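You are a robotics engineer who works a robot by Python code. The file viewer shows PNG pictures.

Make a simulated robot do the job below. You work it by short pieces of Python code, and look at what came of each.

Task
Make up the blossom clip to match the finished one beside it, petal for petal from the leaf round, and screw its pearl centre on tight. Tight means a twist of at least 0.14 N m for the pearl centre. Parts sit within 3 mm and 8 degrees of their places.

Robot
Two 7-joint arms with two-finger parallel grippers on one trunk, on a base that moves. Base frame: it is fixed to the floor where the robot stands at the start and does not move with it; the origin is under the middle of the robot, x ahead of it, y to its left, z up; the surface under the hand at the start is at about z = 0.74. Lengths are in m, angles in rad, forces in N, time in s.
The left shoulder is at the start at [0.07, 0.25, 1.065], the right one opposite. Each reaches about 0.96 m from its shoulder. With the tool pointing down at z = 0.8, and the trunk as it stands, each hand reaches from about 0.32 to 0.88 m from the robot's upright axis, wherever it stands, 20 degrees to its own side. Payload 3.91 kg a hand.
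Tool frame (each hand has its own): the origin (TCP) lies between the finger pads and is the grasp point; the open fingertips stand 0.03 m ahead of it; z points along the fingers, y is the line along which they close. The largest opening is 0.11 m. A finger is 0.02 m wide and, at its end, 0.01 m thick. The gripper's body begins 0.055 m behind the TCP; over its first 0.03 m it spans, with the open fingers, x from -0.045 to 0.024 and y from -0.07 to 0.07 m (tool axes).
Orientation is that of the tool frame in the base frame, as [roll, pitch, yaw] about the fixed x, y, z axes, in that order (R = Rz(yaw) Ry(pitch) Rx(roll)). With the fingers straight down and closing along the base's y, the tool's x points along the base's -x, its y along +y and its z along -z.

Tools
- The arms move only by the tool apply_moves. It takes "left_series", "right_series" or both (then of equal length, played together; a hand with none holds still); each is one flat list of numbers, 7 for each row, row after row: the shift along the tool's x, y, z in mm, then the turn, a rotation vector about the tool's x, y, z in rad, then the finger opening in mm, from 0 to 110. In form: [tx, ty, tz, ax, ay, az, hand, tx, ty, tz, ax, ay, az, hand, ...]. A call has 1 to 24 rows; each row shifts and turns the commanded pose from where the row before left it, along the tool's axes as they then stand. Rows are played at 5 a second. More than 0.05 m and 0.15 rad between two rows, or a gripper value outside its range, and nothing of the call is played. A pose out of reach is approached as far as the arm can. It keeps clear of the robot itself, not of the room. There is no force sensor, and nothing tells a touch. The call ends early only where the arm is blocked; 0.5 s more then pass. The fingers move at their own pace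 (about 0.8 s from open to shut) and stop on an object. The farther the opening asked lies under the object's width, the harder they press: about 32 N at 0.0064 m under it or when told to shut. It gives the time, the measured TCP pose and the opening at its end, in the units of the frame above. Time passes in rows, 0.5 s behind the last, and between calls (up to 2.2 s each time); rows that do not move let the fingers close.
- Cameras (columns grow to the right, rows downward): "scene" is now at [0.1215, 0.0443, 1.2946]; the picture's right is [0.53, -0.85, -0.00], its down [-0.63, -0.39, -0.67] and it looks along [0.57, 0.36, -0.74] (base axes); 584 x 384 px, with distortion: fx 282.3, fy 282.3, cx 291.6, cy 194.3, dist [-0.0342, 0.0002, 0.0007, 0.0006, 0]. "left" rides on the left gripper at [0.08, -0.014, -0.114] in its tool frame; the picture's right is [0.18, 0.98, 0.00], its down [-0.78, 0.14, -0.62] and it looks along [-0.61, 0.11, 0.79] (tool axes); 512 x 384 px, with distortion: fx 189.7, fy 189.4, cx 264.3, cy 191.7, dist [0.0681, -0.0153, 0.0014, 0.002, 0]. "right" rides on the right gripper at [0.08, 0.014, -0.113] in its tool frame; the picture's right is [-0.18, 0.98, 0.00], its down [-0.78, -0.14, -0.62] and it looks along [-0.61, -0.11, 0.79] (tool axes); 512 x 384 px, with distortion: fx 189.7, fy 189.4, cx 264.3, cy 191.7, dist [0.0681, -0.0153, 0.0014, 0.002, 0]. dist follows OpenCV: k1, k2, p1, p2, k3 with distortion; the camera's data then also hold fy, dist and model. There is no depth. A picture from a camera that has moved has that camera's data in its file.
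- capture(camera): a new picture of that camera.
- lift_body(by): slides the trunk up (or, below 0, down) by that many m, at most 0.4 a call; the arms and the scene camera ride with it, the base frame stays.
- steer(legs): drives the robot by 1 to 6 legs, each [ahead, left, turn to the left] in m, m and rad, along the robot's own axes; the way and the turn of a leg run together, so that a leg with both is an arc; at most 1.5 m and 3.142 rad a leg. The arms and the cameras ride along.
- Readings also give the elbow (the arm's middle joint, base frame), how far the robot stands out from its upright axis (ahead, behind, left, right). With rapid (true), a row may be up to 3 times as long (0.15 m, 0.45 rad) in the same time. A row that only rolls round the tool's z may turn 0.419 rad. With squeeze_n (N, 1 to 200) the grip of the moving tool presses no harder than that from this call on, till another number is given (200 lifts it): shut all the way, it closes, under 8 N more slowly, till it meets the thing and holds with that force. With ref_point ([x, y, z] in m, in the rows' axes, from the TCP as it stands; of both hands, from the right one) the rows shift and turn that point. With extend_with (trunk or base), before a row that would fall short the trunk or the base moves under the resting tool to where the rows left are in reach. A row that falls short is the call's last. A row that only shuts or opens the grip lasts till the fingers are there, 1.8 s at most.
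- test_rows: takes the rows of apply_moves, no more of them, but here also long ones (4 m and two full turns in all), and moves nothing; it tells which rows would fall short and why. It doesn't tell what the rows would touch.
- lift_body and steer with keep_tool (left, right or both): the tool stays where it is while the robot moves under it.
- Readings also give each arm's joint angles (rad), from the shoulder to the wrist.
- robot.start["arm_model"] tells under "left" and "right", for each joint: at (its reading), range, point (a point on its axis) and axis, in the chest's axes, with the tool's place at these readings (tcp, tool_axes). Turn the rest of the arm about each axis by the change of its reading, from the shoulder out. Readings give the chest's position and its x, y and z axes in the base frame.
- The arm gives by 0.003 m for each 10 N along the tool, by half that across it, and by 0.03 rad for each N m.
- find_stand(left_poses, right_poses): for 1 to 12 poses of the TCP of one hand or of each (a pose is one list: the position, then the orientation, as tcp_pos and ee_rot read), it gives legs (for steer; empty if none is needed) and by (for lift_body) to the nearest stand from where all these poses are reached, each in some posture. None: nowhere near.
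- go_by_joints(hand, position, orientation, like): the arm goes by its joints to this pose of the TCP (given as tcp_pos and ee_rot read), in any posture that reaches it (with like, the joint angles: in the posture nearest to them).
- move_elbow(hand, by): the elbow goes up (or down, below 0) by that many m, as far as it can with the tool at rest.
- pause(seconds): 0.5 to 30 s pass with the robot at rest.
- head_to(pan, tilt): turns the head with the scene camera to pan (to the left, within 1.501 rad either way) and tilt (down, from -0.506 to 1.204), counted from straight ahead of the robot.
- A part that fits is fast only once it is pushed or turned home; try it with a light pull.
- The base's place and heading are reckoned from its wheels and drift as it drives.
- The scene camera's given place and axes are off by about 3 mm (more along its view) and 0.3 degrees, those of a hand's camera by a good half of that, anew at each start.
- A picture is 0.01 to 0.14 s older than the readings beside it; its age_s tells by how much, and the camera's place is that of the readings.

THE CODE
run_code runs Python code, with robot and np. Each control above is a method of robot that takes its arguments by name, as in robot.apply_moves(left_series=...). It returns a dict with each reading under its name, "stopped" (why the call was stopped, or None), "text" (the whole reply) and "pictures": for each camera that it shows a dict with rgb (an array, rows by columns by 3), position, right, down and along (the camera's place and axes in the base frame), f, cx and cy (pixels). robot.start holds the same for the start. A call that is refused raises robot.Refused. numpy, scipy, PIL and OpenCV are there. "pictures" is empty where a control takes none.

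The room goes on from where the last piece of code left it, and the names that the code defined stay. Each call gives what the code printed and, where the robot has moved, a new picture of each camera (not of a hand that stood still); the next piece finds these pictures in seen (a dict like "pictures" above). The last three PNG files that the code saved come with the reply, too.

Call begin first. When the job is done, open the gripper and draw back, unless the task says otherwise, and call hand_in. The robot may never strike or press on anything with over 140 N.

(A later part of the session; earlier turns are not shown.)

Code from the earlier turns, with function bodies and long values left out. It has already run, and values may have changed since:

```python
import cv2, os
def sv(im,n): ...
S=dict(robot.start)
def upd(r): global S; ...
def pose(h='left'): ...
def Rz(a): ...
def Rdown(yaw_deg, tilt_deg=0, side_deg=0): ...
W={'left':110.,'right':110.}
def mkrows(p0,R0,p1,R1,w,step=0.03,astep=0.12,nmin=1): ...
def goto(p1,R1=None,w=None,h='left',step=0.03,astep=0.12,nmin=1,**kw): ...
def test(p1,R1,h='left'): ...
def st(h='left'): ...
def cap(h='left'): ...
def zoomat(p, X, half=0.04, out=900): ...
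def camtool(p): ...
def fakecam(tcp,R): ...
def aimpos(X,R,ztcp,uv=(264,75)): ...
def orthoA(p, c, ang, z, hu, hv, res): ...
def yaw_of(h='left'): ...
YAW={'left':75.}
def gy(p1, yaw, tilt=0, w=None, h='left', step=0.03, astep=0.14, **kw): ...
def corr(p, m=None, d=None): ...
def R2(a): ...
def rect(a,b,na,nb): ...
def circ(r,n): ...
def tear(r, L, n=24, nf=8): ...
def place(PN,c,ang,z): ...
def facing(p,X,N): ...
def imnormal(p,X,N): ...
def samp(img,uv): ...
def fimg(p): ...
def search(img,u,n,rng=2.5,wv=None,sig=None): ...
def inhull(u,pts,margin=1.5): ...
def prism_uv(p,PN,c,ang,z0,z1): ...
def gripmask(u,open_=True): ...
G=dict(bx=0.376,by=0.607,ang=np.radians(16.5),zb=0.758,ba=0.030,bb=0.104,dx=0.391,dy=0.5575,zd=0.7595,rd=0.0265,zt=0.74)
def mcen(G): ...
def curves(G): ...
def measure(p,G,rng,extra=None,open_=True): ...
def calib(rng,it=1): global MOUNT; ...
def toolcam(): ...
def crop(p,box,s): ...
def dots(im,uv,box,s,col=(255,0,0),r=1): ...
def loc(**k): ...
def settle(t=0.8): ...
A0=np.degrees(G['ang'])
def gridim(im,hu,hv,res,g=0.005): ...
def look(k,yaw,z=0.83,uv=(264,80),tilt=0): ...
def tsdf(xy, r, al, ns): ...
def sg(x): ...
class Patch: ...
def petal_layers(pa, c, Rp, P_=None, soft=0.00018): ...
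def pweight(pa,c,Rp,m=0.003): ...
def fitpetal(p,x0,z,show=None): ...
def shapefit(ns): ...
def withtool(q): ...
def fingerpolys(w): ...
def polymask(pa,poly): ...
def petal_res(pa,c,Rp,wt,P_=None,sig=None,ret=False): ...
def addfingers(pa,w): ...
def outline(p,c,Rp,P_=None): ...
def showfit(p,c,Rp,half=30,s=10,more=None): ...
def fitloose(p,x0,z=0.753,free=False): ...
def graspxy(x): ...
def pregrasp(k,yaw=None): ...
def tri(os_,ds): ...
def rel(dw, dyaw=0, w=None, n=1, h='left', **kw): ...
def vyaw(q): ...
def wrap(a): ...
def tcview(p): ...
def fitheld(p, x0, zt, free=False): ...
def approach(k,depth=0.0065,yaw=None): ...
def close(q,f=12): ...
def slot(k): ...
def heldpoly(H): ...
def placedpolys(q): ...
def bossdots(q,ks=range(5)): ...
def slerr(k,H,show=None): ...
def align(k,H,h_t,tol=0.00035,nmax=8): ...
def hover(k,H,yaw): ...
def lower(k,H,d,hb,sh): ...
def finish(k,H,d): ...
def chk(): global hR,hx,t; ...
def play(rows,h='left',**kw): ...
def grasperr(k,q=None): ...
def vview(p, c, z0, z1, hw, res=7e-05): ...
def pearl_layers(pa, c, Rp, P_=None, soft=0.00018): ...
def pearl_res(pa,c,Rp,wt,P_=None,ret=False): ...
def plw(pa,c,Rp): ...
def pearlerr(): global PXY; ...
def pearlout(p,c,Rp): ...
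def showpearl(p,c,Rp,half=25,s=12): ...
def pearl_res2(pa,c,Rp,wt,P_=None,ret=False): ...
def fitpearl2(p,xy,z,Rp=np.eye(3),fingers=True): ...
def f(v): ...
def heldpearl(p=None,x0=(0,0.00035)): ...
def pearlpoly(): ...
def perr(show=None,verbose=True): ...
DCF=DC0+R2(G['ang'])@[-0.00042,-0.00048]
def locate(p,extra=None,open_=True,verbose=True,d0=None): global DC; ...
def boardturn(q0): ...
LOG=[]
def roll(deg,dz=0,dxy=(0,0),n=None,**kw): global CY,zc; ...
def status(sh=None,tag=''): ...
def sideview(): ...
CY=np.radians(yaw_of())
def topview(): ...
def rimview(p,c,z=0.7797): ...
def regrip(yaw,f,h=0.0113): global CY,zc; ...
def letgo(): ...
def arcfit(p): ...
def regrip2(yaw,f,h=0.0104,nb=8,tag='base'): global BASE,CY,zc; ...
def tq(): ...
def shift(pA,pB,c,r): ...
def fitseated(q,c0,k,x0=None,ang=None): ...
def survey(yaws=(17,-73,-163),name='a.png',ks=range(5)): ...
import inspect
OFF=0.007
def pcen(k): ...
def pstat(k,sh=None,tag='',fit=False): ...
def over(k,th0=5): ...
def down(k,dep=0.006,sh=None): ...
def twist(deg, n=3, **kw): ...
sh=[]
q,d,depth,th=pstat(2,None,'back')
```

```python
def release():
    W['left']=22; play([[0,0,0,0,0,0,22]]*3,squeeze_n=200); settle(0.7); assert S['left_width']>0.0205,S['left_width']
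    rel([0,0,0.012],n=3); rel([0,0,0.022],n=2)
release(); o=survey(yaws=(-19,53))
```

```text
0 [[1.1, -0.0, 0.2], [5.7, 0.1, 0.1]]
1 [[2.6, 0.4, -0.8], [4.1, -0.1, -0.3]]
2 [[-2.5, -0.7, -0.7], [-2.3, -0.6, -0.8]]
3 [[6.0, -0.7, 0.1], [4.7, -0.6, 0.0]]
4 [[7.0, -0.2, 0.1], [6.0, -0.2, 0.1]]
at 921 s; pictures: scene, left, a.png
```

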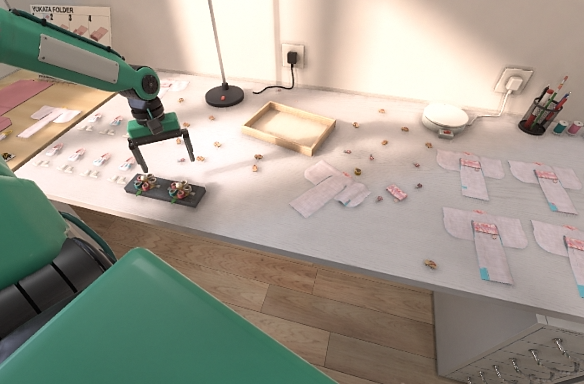

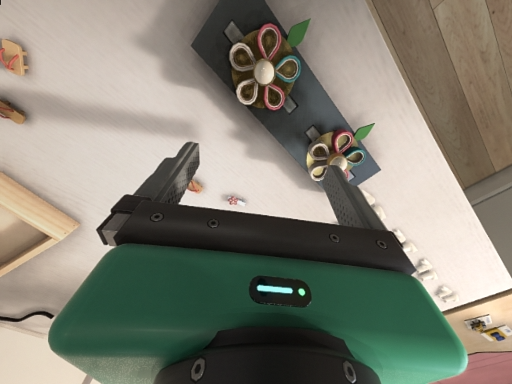

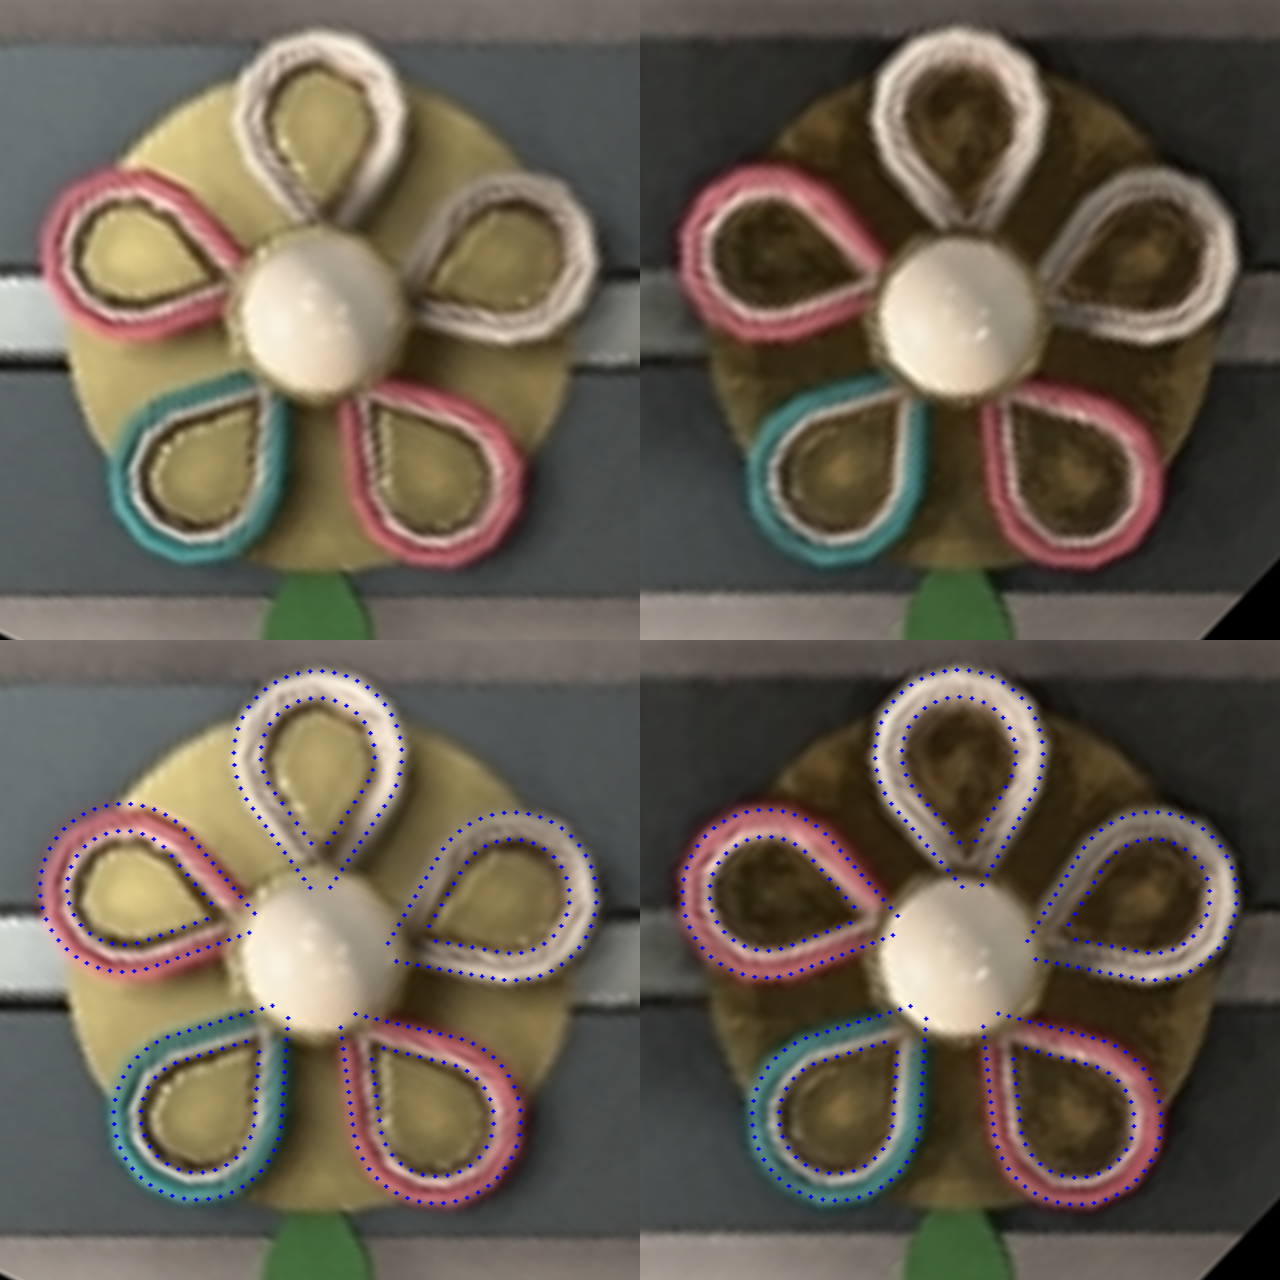

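```python
print(len(LOG))
for i,l in enumerate(LOG):
    print(i,l['tag'],'cy %.1f lag %.1f %.1f %.1f h %.2f zc %.2f w %.1f'%(np.degrees(l['cy']),l['lr']*1e3,l['lc']*1e3,l['lv']*1e3,l['hb']*1e3,l['zc']*1e3,l['w']*1e3))
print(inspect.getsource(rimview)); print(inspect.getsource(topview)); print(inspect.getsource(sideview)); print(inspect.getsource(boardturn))
```

```text
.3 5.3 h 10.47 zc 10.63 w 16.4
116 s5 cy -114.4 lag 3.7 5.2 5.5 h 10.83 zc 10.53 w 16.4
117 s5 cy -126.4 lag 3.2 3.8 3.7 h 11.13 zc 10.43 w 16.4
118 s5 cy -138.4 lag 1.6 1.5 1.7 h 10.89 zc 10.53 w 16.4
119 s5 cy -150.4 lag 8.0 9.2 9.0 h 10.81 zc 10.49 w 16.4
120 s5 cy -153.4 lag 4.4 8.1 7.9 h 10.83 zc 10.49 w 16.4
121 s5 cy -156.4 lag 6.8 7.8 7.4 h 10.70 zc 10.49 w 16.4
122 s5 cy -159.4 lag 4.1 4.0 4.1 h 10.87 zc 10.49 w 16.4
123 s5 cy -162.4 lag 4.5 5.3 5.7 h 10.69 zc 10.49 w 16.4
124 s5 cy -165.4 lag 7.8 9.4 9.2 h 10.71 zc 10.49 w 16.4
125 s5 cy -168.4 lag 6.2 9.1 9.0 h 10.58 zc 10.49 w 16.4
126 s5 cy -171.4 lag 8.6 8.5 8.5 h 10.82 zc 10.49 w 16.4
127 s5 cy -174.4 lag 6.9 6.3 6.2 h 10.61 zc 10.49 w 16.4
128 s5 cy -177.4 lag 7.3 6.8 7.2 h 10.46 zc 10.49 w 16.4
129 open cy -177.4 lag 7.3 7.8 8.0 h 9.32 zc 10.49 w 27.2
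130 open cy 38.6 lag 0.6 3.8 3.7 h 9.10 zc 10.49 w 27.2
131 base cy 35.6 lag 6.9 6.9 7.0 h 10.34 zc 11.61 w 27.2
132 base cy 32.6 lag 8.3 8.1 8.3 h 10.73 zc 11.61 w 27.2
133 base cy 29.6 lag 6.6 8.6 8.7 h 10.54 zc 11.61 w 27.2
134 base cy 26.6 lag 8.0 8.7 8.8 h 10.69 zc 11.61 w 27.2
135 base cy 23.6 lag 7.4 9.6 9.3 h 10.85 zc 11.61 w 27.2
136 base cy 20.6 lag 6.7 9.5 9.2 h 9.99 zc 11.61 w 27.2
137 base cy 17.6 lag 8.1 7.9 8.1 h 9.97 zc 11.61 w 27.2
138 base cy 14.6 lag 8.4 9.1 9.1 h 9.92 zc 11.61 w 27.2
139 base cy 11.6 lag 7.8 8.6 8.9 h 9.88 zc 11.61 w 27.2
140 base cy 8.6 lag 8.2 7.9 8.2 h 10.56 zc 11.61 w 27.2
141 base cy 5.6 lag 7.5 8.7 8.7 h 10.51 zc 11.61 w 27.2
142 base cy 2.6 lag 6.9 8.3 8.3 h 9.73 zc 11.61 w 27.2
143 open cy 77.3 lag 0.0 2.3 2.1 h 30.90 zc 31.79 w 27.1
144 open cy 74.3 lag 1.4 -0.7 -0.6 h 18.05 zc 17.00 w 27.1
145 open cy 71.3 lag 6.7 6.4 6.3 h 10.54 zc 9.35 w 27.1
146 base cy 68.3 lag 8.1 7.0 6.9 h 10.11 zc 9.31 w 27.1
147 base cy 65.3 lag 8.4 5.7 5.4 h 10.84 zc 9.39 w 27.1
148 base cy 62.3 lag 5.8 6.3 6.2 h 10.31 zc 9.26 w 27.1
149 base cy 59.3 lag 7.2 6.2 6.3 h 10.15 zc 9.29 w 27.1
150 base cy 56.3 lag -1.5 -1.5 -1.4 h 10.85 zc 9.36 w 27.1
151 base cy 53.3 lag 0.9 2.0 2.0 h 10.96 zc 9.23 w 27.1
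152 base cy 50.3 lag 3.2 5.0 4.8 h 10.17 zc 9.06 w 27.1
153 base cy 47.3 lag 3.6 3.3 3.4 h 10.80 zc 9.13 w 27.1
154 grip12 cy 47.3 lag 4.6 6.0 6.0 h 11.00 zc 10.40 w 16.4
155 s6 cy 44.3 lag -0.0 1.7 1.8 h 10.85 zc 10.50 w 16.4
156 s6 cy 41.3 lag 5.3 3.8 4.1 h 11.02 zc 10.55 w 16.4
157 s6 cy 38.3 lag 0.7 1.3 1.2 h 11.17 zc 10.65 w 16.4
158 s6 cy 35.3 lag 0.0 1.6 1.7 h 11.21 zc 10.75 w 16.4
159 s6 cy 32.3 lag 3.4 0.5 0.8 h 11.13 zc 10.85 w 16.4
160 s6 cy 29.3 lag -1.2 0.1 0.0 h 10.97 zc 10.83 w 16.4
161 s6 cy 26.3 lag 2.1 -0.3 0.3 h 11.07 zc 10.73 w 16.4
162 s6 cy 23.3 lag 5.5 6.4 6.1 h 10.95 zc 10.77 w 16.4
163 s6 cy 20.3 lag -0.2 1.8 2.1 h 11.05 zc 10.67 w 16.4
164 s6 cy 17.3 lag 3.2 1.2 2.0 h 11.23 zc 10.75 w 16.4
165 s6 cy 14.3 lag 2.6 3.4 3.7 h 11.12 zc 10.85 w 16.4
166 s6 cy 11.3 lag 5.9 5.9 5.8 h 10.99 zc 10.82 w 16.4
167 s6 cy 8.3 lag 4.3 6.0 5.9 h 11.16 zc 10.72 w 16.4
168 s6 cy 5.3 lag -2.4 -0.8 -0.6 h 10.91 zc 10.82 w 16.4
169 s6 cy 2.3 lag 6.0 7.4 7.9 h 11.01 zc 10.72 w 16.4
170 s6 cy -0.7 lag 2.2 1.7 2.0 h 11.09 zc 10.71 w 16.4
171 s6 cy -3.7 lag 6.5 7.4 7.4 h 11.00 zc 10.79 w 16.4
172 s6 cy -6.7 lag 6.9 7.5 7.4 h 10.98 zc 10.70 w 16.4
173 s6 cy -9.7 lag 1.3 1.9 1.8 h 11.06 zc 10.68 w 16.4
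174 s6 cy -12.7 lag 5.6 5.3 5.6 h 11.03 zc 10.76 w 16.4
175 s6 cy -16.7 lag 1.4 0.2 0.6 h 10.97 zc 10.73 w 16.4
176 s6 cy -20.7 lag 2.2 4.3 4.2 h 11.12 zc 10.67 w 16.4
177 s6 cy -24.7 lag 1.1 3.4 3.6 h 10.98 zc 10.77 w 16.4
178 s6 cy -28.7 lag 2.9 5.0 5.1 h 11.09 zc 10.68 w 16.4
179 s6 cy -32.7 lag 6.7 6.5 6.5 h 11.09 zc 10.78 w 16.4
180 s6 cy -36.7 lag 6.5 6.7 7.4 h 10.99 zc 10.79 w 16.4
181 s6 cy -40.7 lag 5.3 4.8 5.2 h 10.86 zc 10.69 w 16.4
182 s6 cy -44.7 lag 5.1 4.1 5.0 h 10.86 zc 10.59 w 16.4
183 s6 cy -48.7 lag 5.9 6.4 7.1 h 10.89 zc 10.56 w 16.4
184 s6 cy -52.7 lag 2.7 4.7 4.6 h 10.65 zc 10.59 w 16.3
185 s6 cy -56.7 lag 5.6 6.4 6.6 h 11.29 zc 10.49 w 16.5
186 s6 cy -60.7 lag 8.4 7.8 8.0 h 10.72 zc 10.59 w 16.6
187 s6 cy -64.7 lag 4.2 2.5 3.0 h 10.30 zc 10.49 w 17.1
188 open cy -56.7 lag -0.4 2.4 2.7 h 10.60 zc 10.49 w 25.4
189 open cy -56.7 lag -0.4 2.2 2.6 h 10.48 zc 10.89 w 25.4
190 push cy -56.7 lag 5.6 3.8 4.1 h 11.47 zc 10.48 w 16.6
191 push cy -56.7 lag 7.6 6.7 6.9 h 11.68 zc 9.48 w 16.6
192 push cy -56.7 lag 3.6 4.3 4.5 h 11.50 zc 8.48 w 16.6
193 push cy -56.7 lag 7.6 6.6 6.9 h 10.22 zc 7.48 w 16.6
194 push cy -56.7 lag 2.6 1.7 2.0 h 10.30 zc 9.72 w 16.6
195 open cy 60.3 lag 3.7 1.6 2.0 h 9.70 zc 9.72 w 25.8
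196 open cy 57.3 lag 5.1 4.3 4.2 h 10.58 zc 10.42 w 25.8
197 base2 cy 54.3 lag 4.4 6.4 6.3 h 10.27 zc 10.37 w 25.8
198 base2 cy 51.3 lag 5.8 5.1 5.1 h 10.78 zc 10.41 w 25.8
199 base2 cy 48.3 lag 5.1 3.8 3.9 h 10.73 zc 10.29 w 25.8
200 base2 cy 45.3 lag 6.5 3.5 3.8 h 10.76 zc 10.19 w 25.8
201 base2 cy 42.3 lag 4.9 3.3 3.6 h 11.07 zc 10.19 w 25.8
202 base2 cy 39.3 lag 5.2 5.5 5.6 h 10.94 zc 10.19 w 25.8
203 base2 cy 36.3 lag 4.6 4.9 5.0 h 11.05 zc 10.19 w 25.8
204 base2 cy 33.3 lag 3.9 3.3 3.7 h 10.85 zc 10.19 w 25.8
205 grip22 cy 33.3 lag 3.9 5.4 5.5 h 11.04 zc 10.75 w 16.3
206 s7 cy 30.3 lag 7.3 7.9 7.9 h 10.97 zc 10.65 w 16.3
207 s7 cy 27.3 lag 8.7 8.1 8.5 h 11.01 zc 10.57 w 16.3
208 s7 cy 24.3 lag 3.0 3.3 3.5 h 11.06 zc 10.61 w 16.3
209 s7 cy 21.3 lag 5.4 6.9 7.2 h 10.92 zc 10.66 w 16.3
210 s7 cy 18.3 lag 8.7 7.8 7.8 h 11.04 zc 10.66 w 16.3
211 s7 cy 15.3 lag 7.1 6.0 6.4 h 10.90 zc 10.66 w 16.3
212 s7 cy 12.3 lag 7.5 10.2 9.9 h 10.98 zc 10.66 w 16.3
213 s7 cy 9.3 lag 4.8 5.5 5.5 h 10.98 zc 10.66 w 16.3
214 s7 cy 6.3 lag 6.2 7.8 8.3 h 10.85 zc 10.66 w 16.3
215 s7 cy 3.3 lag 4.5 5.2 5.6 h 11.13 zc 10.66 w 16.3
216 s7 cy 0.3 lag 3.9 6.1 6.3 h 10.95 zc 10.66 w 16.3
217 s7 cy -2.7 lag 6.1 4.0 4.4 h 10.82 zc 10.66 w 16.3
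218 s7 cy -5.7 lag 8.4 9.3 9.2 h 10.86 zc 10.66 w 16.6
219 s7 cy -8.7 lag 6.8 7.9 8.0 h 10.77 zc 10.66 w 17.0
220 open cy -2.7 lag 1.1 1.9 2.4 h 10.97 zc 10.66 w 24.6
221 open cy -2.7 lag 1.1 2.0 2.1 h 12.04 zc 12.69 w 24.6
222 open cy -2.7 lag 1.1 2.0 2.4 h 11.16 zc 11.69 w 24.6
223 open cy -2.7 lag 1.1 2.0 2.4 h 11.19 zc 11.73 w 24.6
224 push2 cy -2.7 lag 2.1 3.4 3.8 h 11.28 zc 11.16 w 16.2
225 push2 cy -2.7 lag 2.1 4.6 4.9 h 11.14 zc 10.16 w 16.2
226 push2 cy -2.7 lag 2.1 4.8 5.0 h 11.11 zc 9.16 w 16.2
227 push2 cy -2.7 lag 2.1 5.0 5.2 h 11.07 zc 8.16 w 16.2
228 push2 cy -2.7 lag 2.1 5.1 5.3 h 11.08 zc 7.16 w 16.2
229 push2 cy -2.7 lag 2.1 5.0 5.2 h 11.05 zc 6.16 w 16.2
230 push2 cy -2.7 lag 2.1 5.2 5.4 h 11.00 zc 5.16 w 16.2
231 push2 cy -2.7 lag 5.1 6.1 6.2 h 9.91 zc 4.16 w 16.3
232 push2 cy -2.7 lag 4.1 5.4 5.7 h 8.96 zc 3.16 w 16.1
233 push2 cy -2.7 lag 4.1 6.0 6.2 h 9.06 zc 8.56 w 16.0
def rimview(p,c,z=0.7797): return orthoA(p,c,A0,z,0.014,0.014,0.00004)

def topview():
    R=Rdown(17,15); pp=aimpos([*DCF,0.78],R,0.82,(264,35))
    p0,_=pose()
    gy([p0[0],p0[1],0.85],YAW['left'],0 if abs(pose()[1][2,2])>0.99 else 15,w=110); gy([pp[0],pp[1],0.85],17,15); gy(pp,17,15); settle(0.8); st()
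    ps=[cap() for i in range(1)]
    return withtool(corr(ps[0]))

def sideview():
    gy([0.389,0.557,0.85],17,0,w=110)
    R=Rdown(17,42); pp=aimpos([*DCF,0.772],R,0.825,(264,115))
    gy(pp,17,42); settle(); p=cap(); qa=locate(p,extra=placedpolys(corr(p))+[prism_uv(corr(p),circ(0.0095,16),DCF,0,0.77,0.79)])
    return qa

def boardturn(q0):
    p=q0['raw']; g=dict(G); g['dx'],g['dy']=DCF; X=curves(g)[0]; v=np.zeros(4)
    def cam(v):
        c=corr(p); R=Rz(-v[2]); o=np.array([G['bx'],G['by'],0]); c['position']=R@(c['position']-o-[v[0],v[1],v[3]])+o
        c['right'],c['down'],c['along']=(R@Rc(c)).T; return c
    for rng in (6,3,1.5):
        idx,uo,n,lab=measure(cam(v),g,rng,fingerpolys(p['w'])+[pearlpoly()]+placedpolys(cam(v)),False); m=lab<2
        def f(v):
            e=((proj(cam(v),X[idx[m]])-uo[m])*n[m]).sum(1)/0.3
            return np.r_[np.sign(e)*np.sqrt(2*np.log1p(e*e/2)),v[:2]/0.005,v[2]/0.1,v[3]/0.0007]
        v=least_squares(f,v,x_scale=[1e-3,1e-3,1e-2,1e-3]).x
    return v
at 921 s; pictures: none, as the robot has not moved
```

```python
ims=[]
for i in [153,165,174,178,181,184,188,196,204,210,216,220]:
    q=LOG[i]['q']; im=orthoA(q,DCF,A0,0.7716,0.03,0.03,0.000125).copy()
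    for k in range(5):
        c,a=slot(k)
        L=((tear(0.0057,0.010,14,4)[0]@R2(a).T+c)-DCF)@R2(G['ang']); dots(im,np.c_[(0.03-L[:,1])/0.000125-.5,(0.03-L[:,0])/0.000125-.5],(0,0),1,(0,0,255),1.2)
    cv2.putText(im,'%d %.0f'%(i,np.degrees(LOG[i]['cy'])),(5,25),0,0.8,(255,255,0),2); ims.append(im)
sv(np.vstack([np.hstack(ims[i:i+4]) for i in (0,4,8)]),'a.png')
```

```text
at 921 s; pictures: a.png
```

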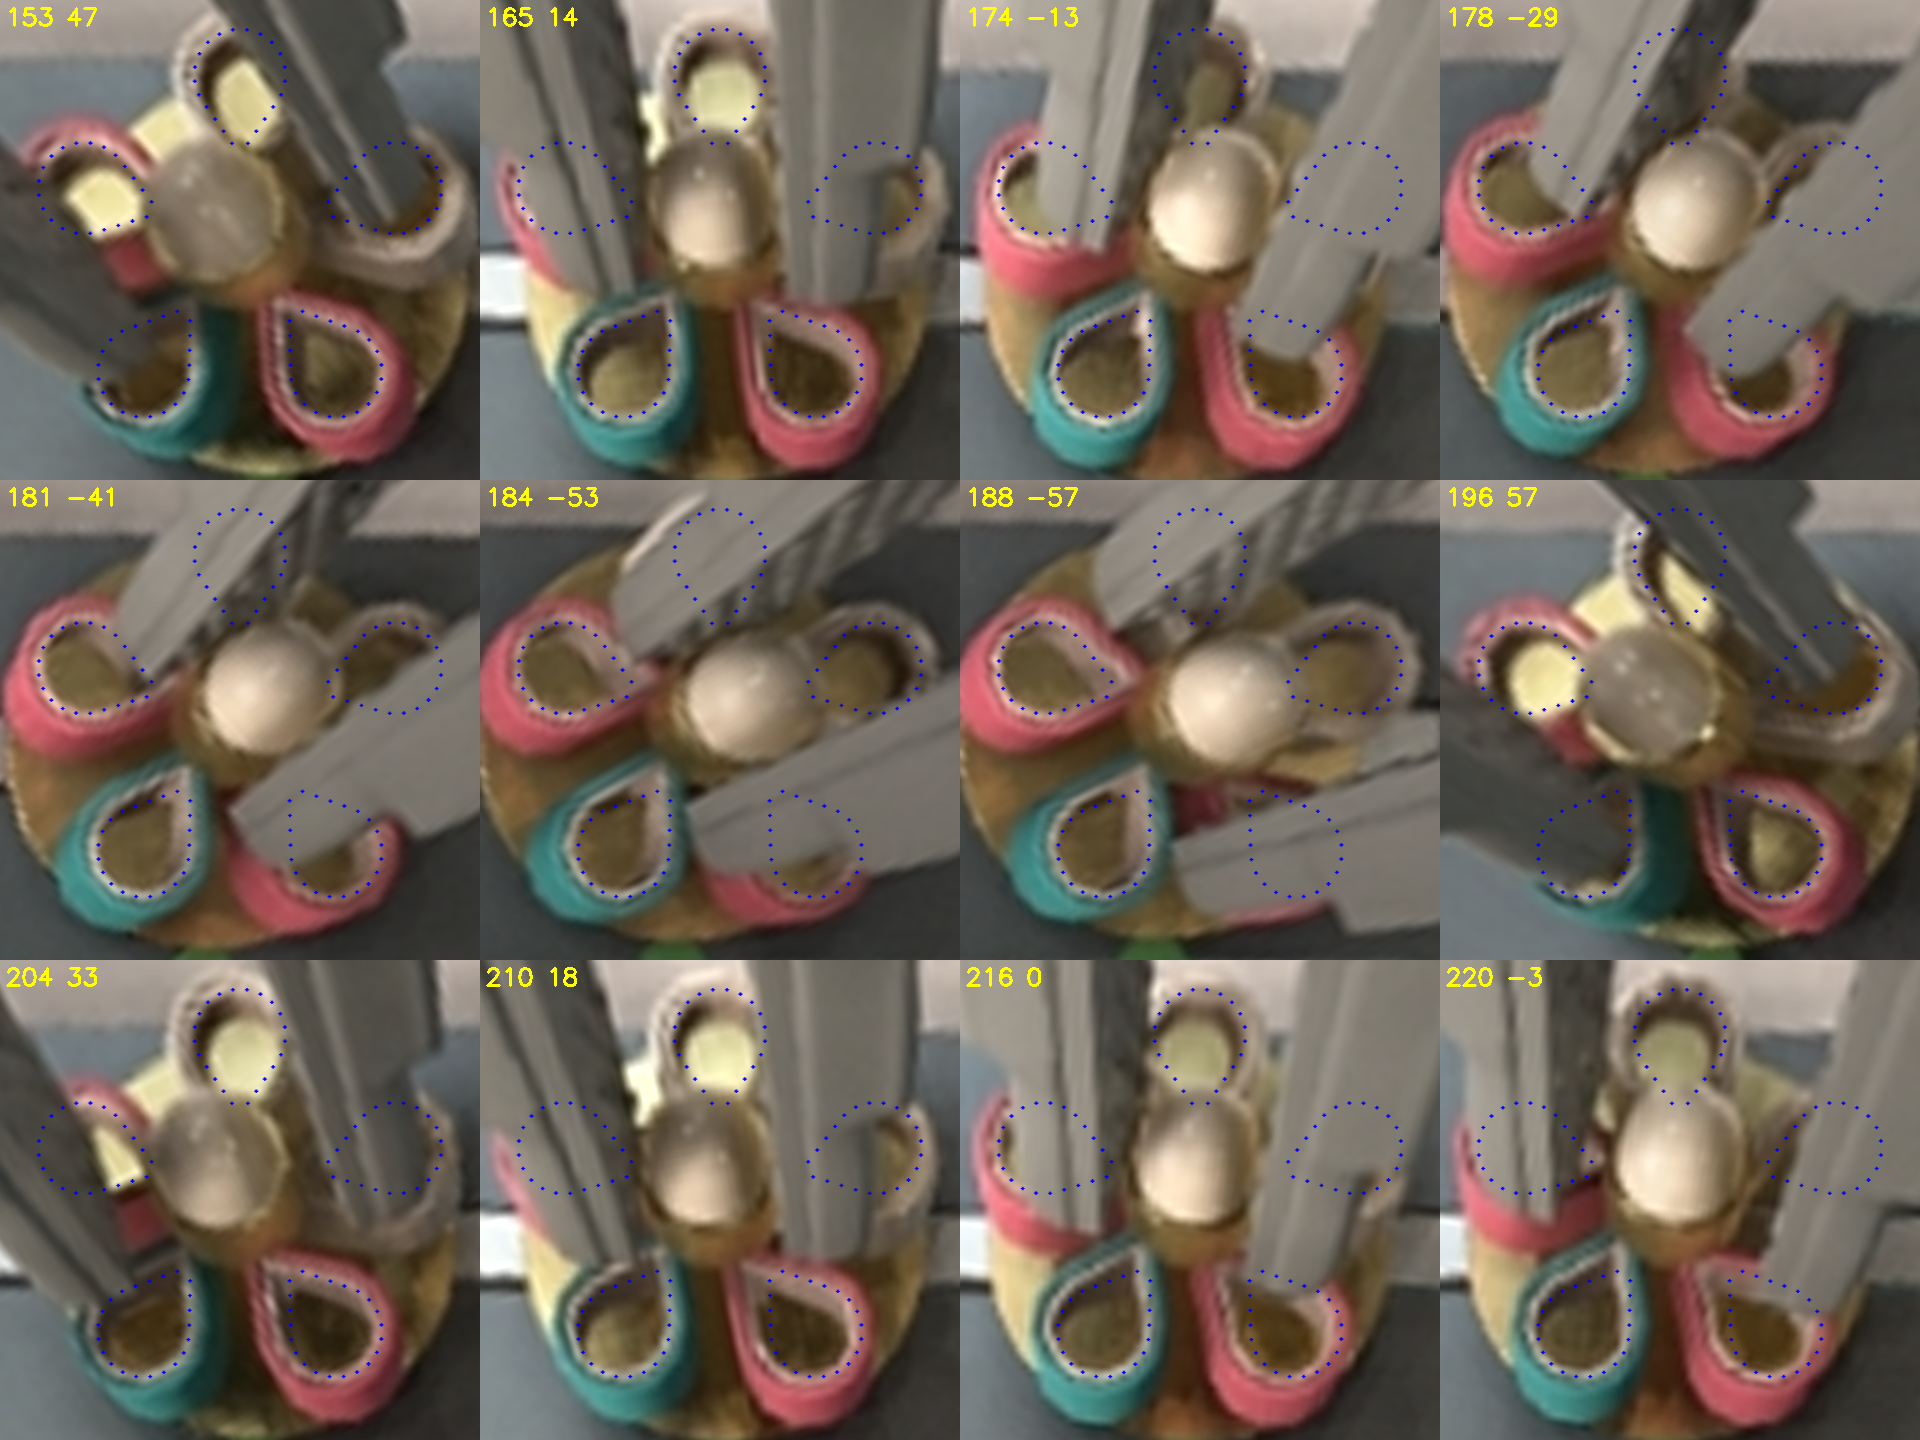

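```python
gy([*DCF,0.85],YAW['left'],0,w=27)
r=regrip2(15,4,nb=2)
WS=[(np.degrees(CY),S['left_width'])]
def probe(dy,f=4):
    W['left']=21; roll(0,n=2); settle(0.6); assert S['left_width']>0.0195
    roll(dy); settle(0.5); q,d,hb,v=status(None,'o')
    if np.linalg.norm(d)>0.0005: roll(0,dxy=d*0.6); settle(0.5)
    W['left']=0; roll(0,n=2,squeeze_n=f); settle(0.9); w=S['left_width']; q,d,hb,v=status(None,'probe'); WS.append((round(np.degrees(vyaw(q)),1),w,q['w']))
for i in range(4): probe(6)
print(WS)
```

```text
open cmd yaw 27.2 lag mrad read 0.0 cam -2.0 vis -1.4 | h 32.48 read 31.89 cmd 31.89 | off [ 0.  -1.1] | board [-1.   0.3] -0.22 med 0.13 w 0.0269 q7 0.644
open cmd yaw 24.2 lag mrad read 0.4 cam 1.2 vis 1.6 | h 16.58 read 16.29 cmd 17.00 | off [-1.  -0.1] | board [-0.2 -0.1] -0.11 med 0.10 w 0.0269 q7 0.634
open cmd yaw 21.2 lag mrad read 1.7 cam 2.5 vis 2.7 | h 10.32 read 10.79 cmd 10.82 | off [-0.4 -0.3] | board [-1.  -0.2] -0.08 med 0.06 w 0.0269 q7 0.593
base cmd yaw 18.2 lag mrad read 4.1 cam 2.8 vis 3.3 | h 10.35 read 11.69 cmd 10.84 | off [-0.3  0.2] | board [-1.4  0.3] -0.23 med 0.12 w 0.0269 q7 0.550
base cmd yaw 15.2 lag mrad read 4.4 cam 3.5 vis 4.0 | h 10.50 read 11.79 cmd 10.86 | off [-0.3  0.5] | board [-0.7  0.3] -0.15 med 0.12 w 0.0269 q7 0.511
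baseline 0.0037086360275871977 0.0002494236546547457
grip4 cmd yaw 15.2 lag mrad read 1.4 cam 2.1 vis 2.6 | h 10.60 read 11.89 cmd 10.43 | off [-0.4  0. ] | board [-1.3 -1. ] -0.19 med 0.14 w 0.0170 q7 0.499
o cmd yaw 9.2 lag mrad read 4.2 cam 3.2 vis 3.9 | h 10.47 read 10.19 cmd 10.43 | off [0.2 0.1] | board [-0.6  0.1] -0.19 med 0.12 w 0.0221 q7 0.405
probe cmd yaw 9.2 lag mrad read 1.2 cam 3.1 vis 4.0 | h 10.62 read 10.39 cmd 10.43 | off [0.3 0.1] | board [-0.3 -1.4] -0.19 med 0.13 w 0.0165 q7 0.405
o cmd yaw 3.2 lag mrad read -0.1 cam 0.3 vis 1.0 | h 10.45 read 9.99 cmd 10.43 | off [0.  0.4] | board [-0.2  0.5] -0.25 med 0.13 w 0.0212 q7 0.302
probe cmd yaw 3.2 lag mrad read 0.9 cam 1.3 vis 2.0 | h 10.88 read 10.39 cmd 10.43 | off [0.  0.1] | board [-0.4 -1.1] -0.18 med 0.10 w 0.0169 q7 0.307
o cmd yaw -2.8 lag mrad read -3.6 cam -2.4 vis -1.6 | h 10.18 read 9.89 cmd 10.43 | off [ 0.5 -0.3] | board [-1.4 -0.5] -0.2 med 0.11 w 0.0210 q7 0.204
probe cmd yaw -2.8 lag mrad read -1.6 cam -0.5 vis -0.3 | h 10.25 read 10.49 cmd 10.43 | off [-0.2 -0.2] | board [-1.8  0.7] -0.15 med 0.11 w 0.0174 q7 0.202
o cmd yaw -8.8 lag mrad read 3.1 cam 1.9 vis 2.6 | h 10.49 read 10.69 cmd 10.43 | off [-0.   0.5] | board [-0.5 -0.5] -0.22 med 0.14 w 0.0215 q7 0.108
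probe cmd yaw -8.8 lag mrad read 1.1 cam 3.5 vis 3.7 | h 10.58 read 10.79 cmd 10.43 | off [-0.2  0.3] | board [-1.3 -0.3] -0.1 med 0.13 w 0.0177 q7 0.120
[(np.float64(15.192156038609458), 0.017), (np.float64(9.4), 0.0165, 0.0165), (np.float64(3.3), 0.0169, 0.0169), (np.float64(-2.8), 0.0174, 0.0174), (np.float64(-8.6), 0.0177, 0.0177)]
at 954 s; pictures: scene, left
```

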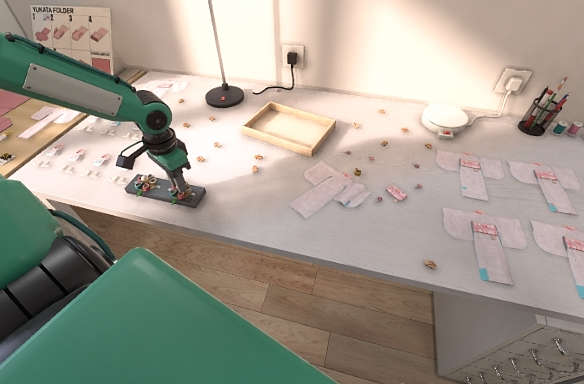

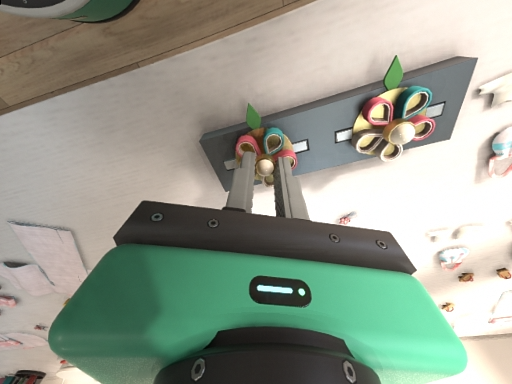

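```python
def goyaw(y):
    W['left']=21; roll(0,n=2); settle(0.6); assert S['left_width']>0.0195
    roll(np.degrees(CY)-y); settle(0.5); q,d,hb,v=status(None,'o')
    if np.linalg.norm(d)>0.0004: roll(0,dxy=d*0.6); settle(0.5)
def grip(f):
    W['left']=0; roll(0,n=2,squeeze_n=f); settle(0.9); return status(None,'g%d'%f)
goyaw(9); grip(4)
for i in range(2):
    roll(2.5); settle(0.6); status(None,'cw4')
```

```text
o cmd yaw 9.0 lag mrad read 1.5 cam 0.7 vis 1.6 | h 10.44 read 11.49 cmd 10.43 | off [-0.4 -0.2] | board [-0.4  0.1] -0.27 med 0.14 w 0.0208 q7 0.398
g4 cmd yaw 9.0 lag mrad read 1.5 cam 2.0 vis 2.5 | h 10.08 read 10.09 cmd 10.43 | off [-0.4 -0. ] | board [-1.1 -0.8] -0.16 med 0.11 w 0.0165 q7 0.400
cw4 cmd yaw 6.5 lag mrad read 2.1 cam 2.9 vis 3.6 | h 10.05 read 9.99 cmd 10.43 | off [-0.3 -0.5] | board [0.5 0.7] -0.23 med 0.13 w 0.0166 q7 0.354
cw4 cmd yaw 4.0 lag mrad read 3.8 cam 3.1 vis 3.8 | h 9.93 read 9.89 cmd 10.43 | off [ 0.1 -0.3] | board [-0.5 -0.5] -0.2 med 0.10 w 0.0166 q7 0.316
at 962 s; pictures: scene, left
```

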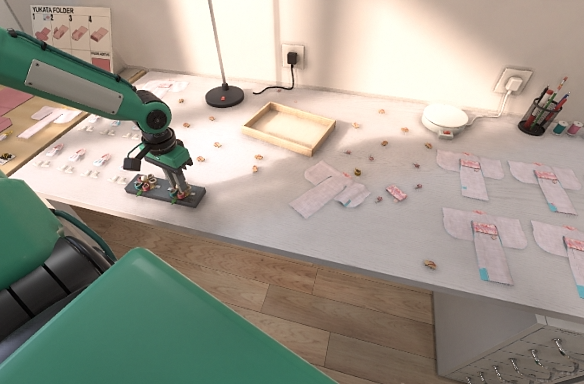

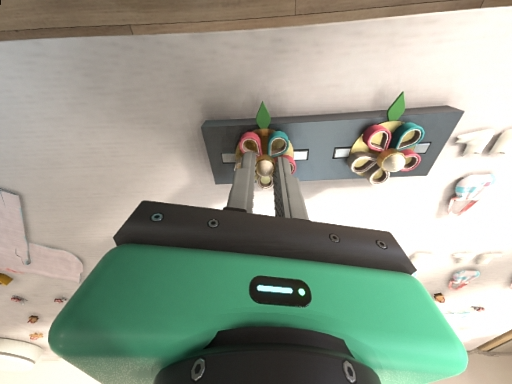

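```python
for i in range(4):
    roll(2.5); settle(0.6); q,d,hb,v=status(None,'cw4')
    if q['w']>0.017: break
ims=[]
for l in LOG[-7:]:
    q=l['q']; im=orthoA(q,DCF,A0,0.7716,0.03,0.03,0.000125).copy()
    for k in range(5):
        c,a=slot(k)
        L=((tear(0.0057,0.010,14,4)[0]@R2(a).T+c)-DCF)@R2(G['ang']); dots(im,np.c_[(0.03-L[:,1])/0.000125-.5,(0.03-L[:,0])/0.000125-.5],(0,0),1,(0,0,255),1.2)
    cv2.putText(im,'%.0f'%(np.degrees(l['cy'])),(5,25),0,0.8,(255,255,0),2); ims.append(im[240:])
ims.append(ims[-1]*0)
sv(np.vstack([np.hstack(ims[i:i+4]) for i in (0,4)]),'a.png')
```

```text
cw4 cmd yaw 1.5 lag mrad read 2.4 cam 4.6 vis 5.1 | h 9.81 read 9.79 cmd 10.43 | off [-0.1 -0. ] | board [-1.1 -0.6] -0.16 med 0.10 w 0.0170 q7 0.276
cw4 cmd yaw -1.0 lag mrad read 3.9 cam 5.0 vis 5.8 | h 9.72 read 9.79 cmd 10.43 | off [-0.1  0.1] | board [0.5 0.4] -0.22 med 0.13 w 0.0172 q7 0.237
at 964 s; pictures: scene, left, a.png
```

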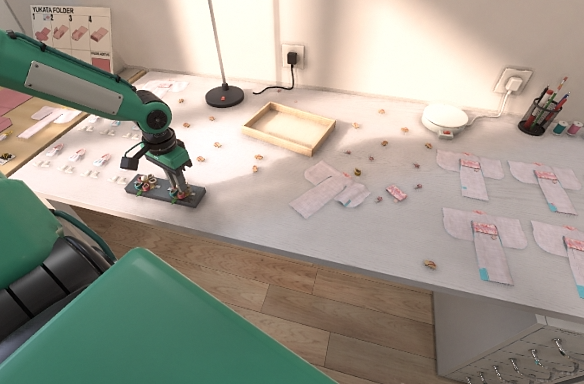

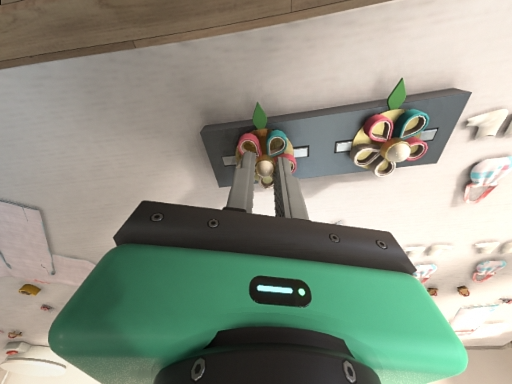

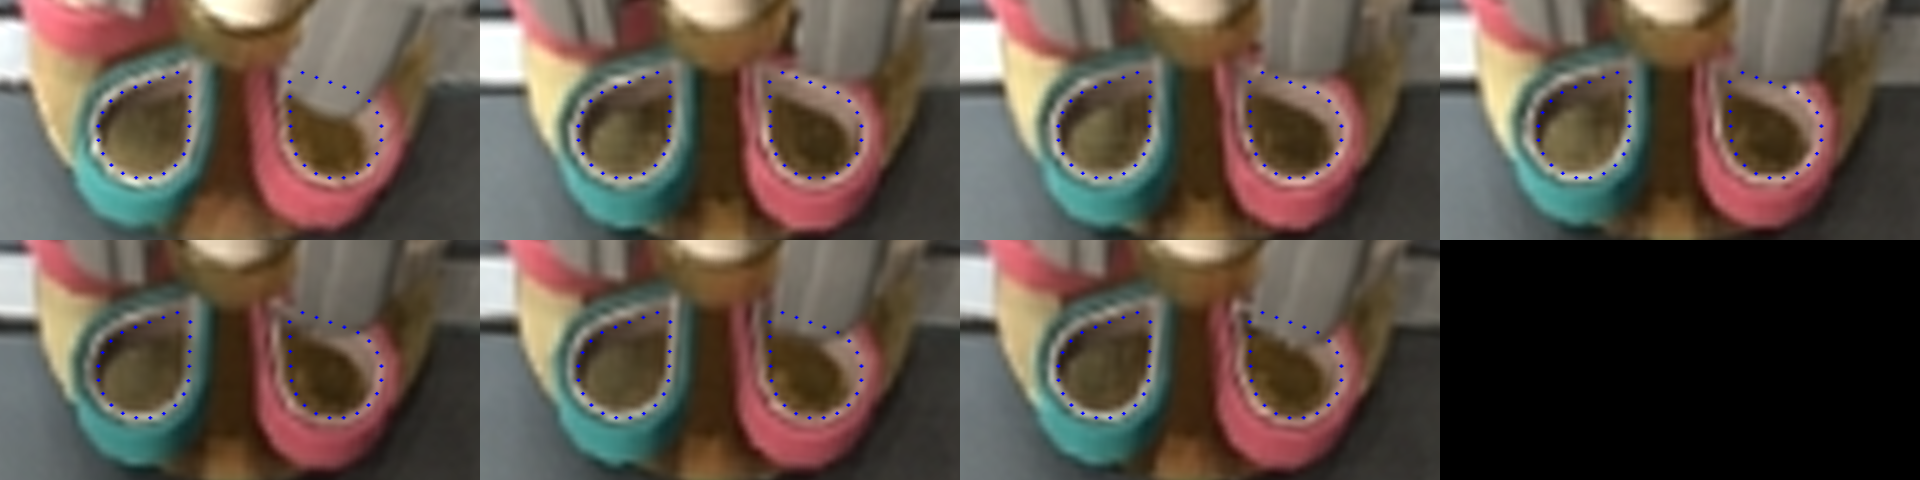

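```python
def turntest(f,y0,sgn=1,n=3,stp=2.5):
    goyaw(y0); q=grip(f)[0]; ws=[(S['left_width']+q['w'])/2]
    for i in range(n):
        roll(sgn*stp); settle(0.6); w=S['left_width']; q,d,hb,v=status(None,'t%d'%f); ws.append((w+q['w'])/2)
    print('F',f,'widths',np.round(np.array(ws)*1000,2)); return ws
for f in (7,10,13):
    ws=turntest(f,8)
    if ws[-1]<0.01675: break
```

```text
o cmd yaw 8.0 lag mrad read -3.0 cam -1.2 vis -0.9 | h 10.25 read 9.79 cmd 10.43 | off [-0.3  0. ] | board [-0.7  0.4] -0.13 med 0.12 w 0.0212 q7 0.382
g7 cmd yaw 8.0 lag mrad read -3.0 cam -2.6 vis -1.8 | h 10.45 read 9.99 cmd 10.43 | off [-0.3  0.1] | board [-0.9 -1.3] -0.22 med 0.18 w 0.0162 q7 0.393
t7 cmd yaw 5.5 lag mrad read 0.6 cam 0.9 vis 1.3 | h 10.37 read 10.09 cmd 10.43 | off [-0.1  0.1] | board [-0.9 -0. ] -0.15 med 0.10 w 0.0165 q7 0.349
t7 cmd yaw 3.0 lag mrad read 0.2 cam 0.8 vis 1.2 | h 10.48 read 10.09 cmd 10.43 | off [0.  0.2] | board [-2.  -0.9] -0.18 med 0.12 w 0.0166 q7 0.300
t7 cmd yaw 0.5 lag mrad read 2.9 cam 4.5 vis 4.6 | h 10.49 read 10.09 cmd 10.43 | off [ 0.2 -0. ] | board [-1.4 -0.2] -0.06 med 0.09 w 0.0167 q7 0.258
F 7 widths [16.2 16.5 16.6 16.7]
at 972 s; pictures: scene
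```

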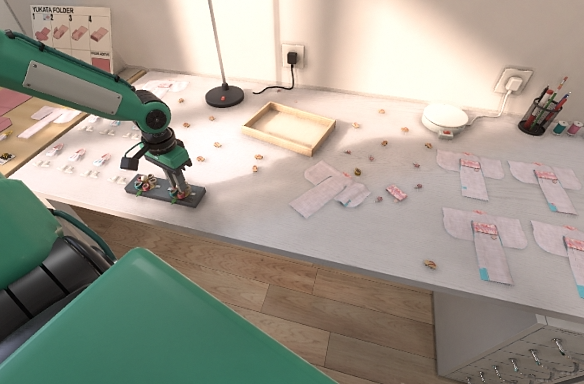

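```python
goyaw(5); q,d,hb,v=status(None,'o')
roll(0,dz=0.0108-hb); settle(0.5)
grip(200)
for i in range(22):
    roll(3,dxy=d*0.3); settle(0.6); q,d,hb,v=status(None,'s8')
    if q['w']>0.01675 or abs(np.degrees(v[2]))>1.2 or np.linalg.norm(d)>0.0015: break
```

```text
o cmd yaw 5.0 lag mrad read 3.3 cam 3.0 vis 3.5 | h 10.72 read 10.29 cmd 10.43 | off [0.8 0.1] | board [-0.9 -0. ] -0.19 med 0.12 w 0.0208 q7 0.333
o cmd yaw 5.0 lag mrad read 3.3 cam 3.4 vis 3.8 | h 10.77 read 11.19 cmd 10.43 | off [-0.2 -0.2] | board [-0.8  0.3] -0.17 med 0.09 w 0.0208 q7 0.325
g200 cmd yaw 5.0 lag mrad read 3.3 cam 3.6 vis 4.1 | h 10.87 read 11.19 cmd 10.46 | off [-0.2  0. ] | board [-0.8  0.4] -0.18 med 0.09 w 0.0160 q7 0.325
s8 cmd yaw 2.0 lag mrad read 3.7 cam 3.5 vis 4.1 | h 11.02 read 11.29 cmd 10.46 | off [-0.1  0.1] | board [-0.2 -0.4] -0.17 med 0.12 w 0.0160 q7 0.283
s8 cmd yaw -1.0 lag mrad read 4.9 cam 5.0 vis 5.6 | h 11.01 read 11.29 cmd 10.46 | off [ 0.2 -0.2] | board [-1.3 -0.2] -0.21 med 0.14 w 0.0160 q7 0.232
s8 cmd yaw -4.0 lag mrad read 3.2 cam 3.8 vis 4.4 | h 10.82 read 11.29 cmd 10.46 | off [ 0.  -0.1] | board [-1.7 -0.3] -0.26 med 0.14 w 0.0160 q7 0.183
s8 cmd yaw -7.0 lag mrad read 2.6 cam 2.8 vis 3.7 | h 10.92 read 11.29 cmd 10.46 | off [ 0.  -0.1] | board [-0.8 -1.4] -0.26 med 0.15 w 0.0160 q7 0.133
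s8 cmd yaw -10.0 lag mrad read 6.9 cam 6.4 vis 6.9 | h 10.71 read 11.19 cmd 10.46 | off [-0.1  0.1] | board [-1.4 -1. ] -0.19 med 0.13 w 0.0160 q7 0.086
s8 cmd yaw -13.0 lag mrad read 7.3 cam 8.2 vis 8.7 | h 10.75 read 11.19 cmd 10.46 | off [-0.2 -0. ] | board [-0.4 -0.8] -0.14 med 0.11 w 0.0160 q7 0.037
s8 cmd yaw -16.0 lag mrad read 3.7 cam 4.1 vis 4.9 | h 10.55 read 11.19 cmd 10.46 | off [-0.2  0.1] | board [-0.7  0.1] -0.23 med 0.13 w 0.0160 q7 -0.016
s8 cmd yaw -19.0 lag mrad read 7.0 cam 5.9 vis 6.9 | h 10.70 read 11.19 cmd 10.46 | off [-0.2  0.1] | board [-0.7 -0.3] -0.3 med 0.15 w 0.0160 q7 -0.063
s8 cmd yaw -22.0 lag mrad read 1.4 cam 1.4 vis 2.5 | h 10.76 read 11.19 cmd 10.46 | off [-0.1  0.1] | board [-0.9  0.1] -0.28 med 0.14 w 0.0160 q7 -0.115
s8 cmd yaw -25.0 lag mrad read 0.7 cam 1.8 vis 2.7 | h 10.86 read 11.29 cmd 10.46 | off [-0.1  0. ] | board [-0.9 -0.5] -0.27 med 0.18 w 0.0160 q7 -0.164
s8 cmd yaw -28.0 lag mrad read 6.1 cam 7.7 vis 8.0 | h 10.85 read 11.29 cmd 10.46 | off [-0.3 -0.1] | board [-0.1  0.4] -0.13 med 0.09 w 0.0160 q7 -0.211
s8 cmd yaw -31.0 lag mrad read 8.5 cam 9.9 vis 10.8 | h 10.80 read 11.29 cmd 10.46 | off [-0.3 -0.1] | board [-0.2  0.1] -0.23 med 0.15 w 0.0160 q7 -0.271
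s8 cmd yaw -34.0 lag mrad read 6.8 cam 8.6 vis 9.4 | h 10.98 read 11.29 cmd 10.46 | off [-0.1 -0.3] | board [-0.7 -1.5] -0.2 med 0.11 w 0.0161 q7 -0.312
s8 cmd yaw -37.0 lag mrad read 9.2 cam 9.4 vis 10.4 | h 10.87 read 11.29 cmd 10.46 | off [-0.3 -0.2] | board [ 0.5 -0.4] -0.22 med 0.15 w 0.0161 q7 -0.363
s8 cmd yaw -40.0 lag mrad read 7.5 cam 6.1 vis 7.4 | h 10.93 read 11.29 cmd 10.46 | off [-0.2 -0.1] | board [-1.  -1.5] -0.28 med 0.17 w 0.0161 q7 -0.415
s8 cmd yaw -43.0 lag mrad read 5.9 cam 5.4 vis 6.3 | h 10.79 read 11.29 cmd 10.46 | off [-0.2  0.1] | board [-0.1 -0.3] -0.24 med 0.11 w 0.0161 q7 -0.464
s8 cmd yaw -46.0 lag mrad read 7.3 cam 7.2 vis 8.2 | h 11.01 read 11.29 cmd 10.46 | off [-0.1 -0.1] | board [-0.1  0. ] -0.3 med 0.16 w 0.0161 q7 -0.515
s8 cmd yaw -49.0 lag mrad read 4.6 cam 6.5 vis 7.3 | h 10.74 read 11.09 cmd 10.46 | off [-0.1 -0.1] | board [-1.  0.] -0.32 med 0.16 w 0.0161 q7 -0.571
s8 cmd yaw -52.0 lag mrad read 6.0 cam 5.4 vis 5.8 | h 10.63 read 10.99 cmd 10.46 | off [-0.  -0.2] | board [-1.1 -0.1] -0.17 med 0.11 w 0.0161 q7 -0.621
s8 cmd yaw -55.0 lag mrad read 9.3 cam 8.3 vis 8.5 | h 10.86 read 10.99 cmd 10.46 | off [ 0.2 -0.2] | board [ 0.3 -0.5] 0.07 med 0.21 w 0.0161 q7 -0.672
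s8 cmd yaw -58.0 lag mrad read 9.7 cam 8.3 vis 8.7 | h 10.89 read 10.99 cmd 10.46 | off [ 0.2 -0.1] | board [ 0.5 -0.9] -0.2 med 0.19 w 0.0161 q7 -0.719
s8 cmd yaw -61.0 lag mrad read 8.1 cam 6.0 vis 6.4 | h 10.86 read 10.99 cmd 10.46 | off [ 0.2 -0.2] | board [-0.1 -0. ] -0.29 med 0.17 w 0.0161 q7 -0.771
at 1003 s; pictures: scene, left
```

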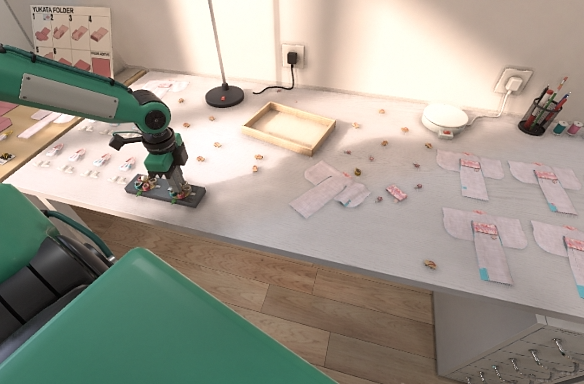

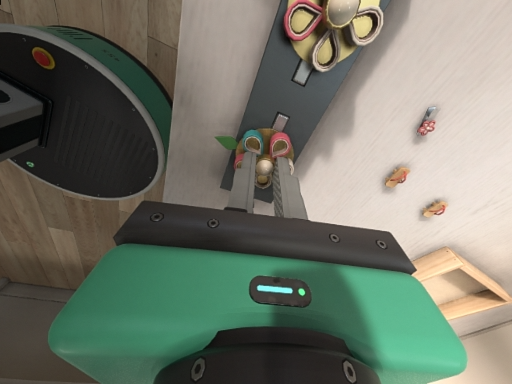

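```python
import io,contextlib
def quiet(f,*a,**k):
    b=io.StringIO()
    with contextlib.redirect_stdout(b): r=f(*a,**k)
    return r
FL=-60.7
for f in (14,22,28):
    ws=quiet(turntest,f,FL); print(f,np.round(np.array(ws)*1000,2))
    if ws[-1]-ws[0]<0.0003: break
```

```text
14 [16.3 16.7 16.7 17. ]
22 [16.  16.1 16.4 16.7]
28 [15.7 15.8 16.  15.9]
at 1028 s; pictures: scene, left
```

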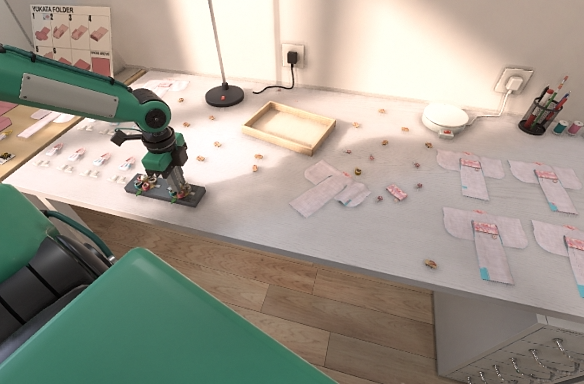

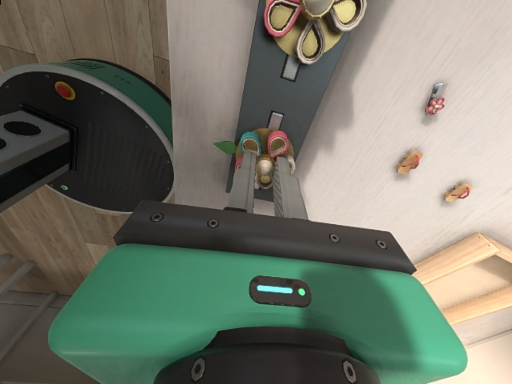

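```python
FL=-67.3
for f in (4,7,10,13,17,22):
    ws=quiet(turntest,f,FL,-1); print(f,np.round(np.array(ws)*1000,2))
    if ws[-1]-ws[0]<0.0003: break
```

```text
4 [16.9 16.4 16.5 16.5]
at 1037 s; pictures: scene, left
```

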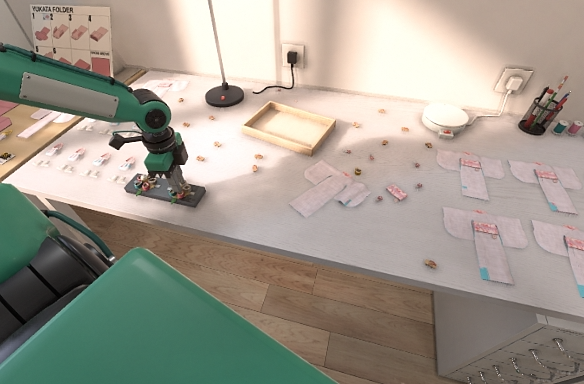

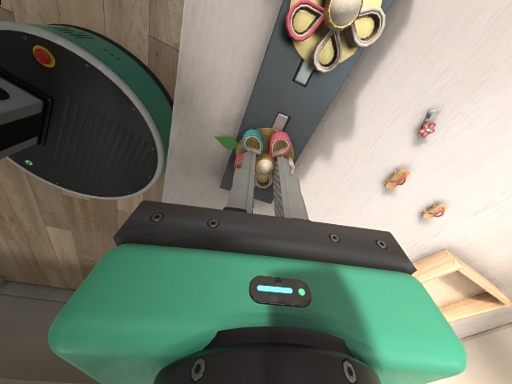

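```python
for i in range(2):
    roll(-2.5); settle(0.6); q,d,hb,v=status(None,'ccw4')
if q['w']>0.0168:
    FL=-62
    for f in (7,10,13,17,22):
        ws=quiet(turntest,f,FL,-1); print(f,np.round(np.array(ws)*1000,2))
        if ws[-1]-ws[0]<0.0003: break
```

```text
ccw4 cmd yaw -57.3 lag mrad read -4.5 cam -6.1 vis -5.4 | h 10.40 read 9.89 cmd 10.46 | off [0.1 0.3] | board [-0.5 -1.6] -0.4 med 0.25 w 0.0166 q7 -0.723
ccw4 cmd yaw -54.8 lag mrad read -5.2 cam -5.7 vis -5.4 | h 10.46 read 9.49 cmd 10.46 | off [ 0.1 -0. ] | board [ 0.  -0.9] -0.04 med 0.29 w 0.0166 q7 -0.679
at 1039 s; pictures: scene, left
```

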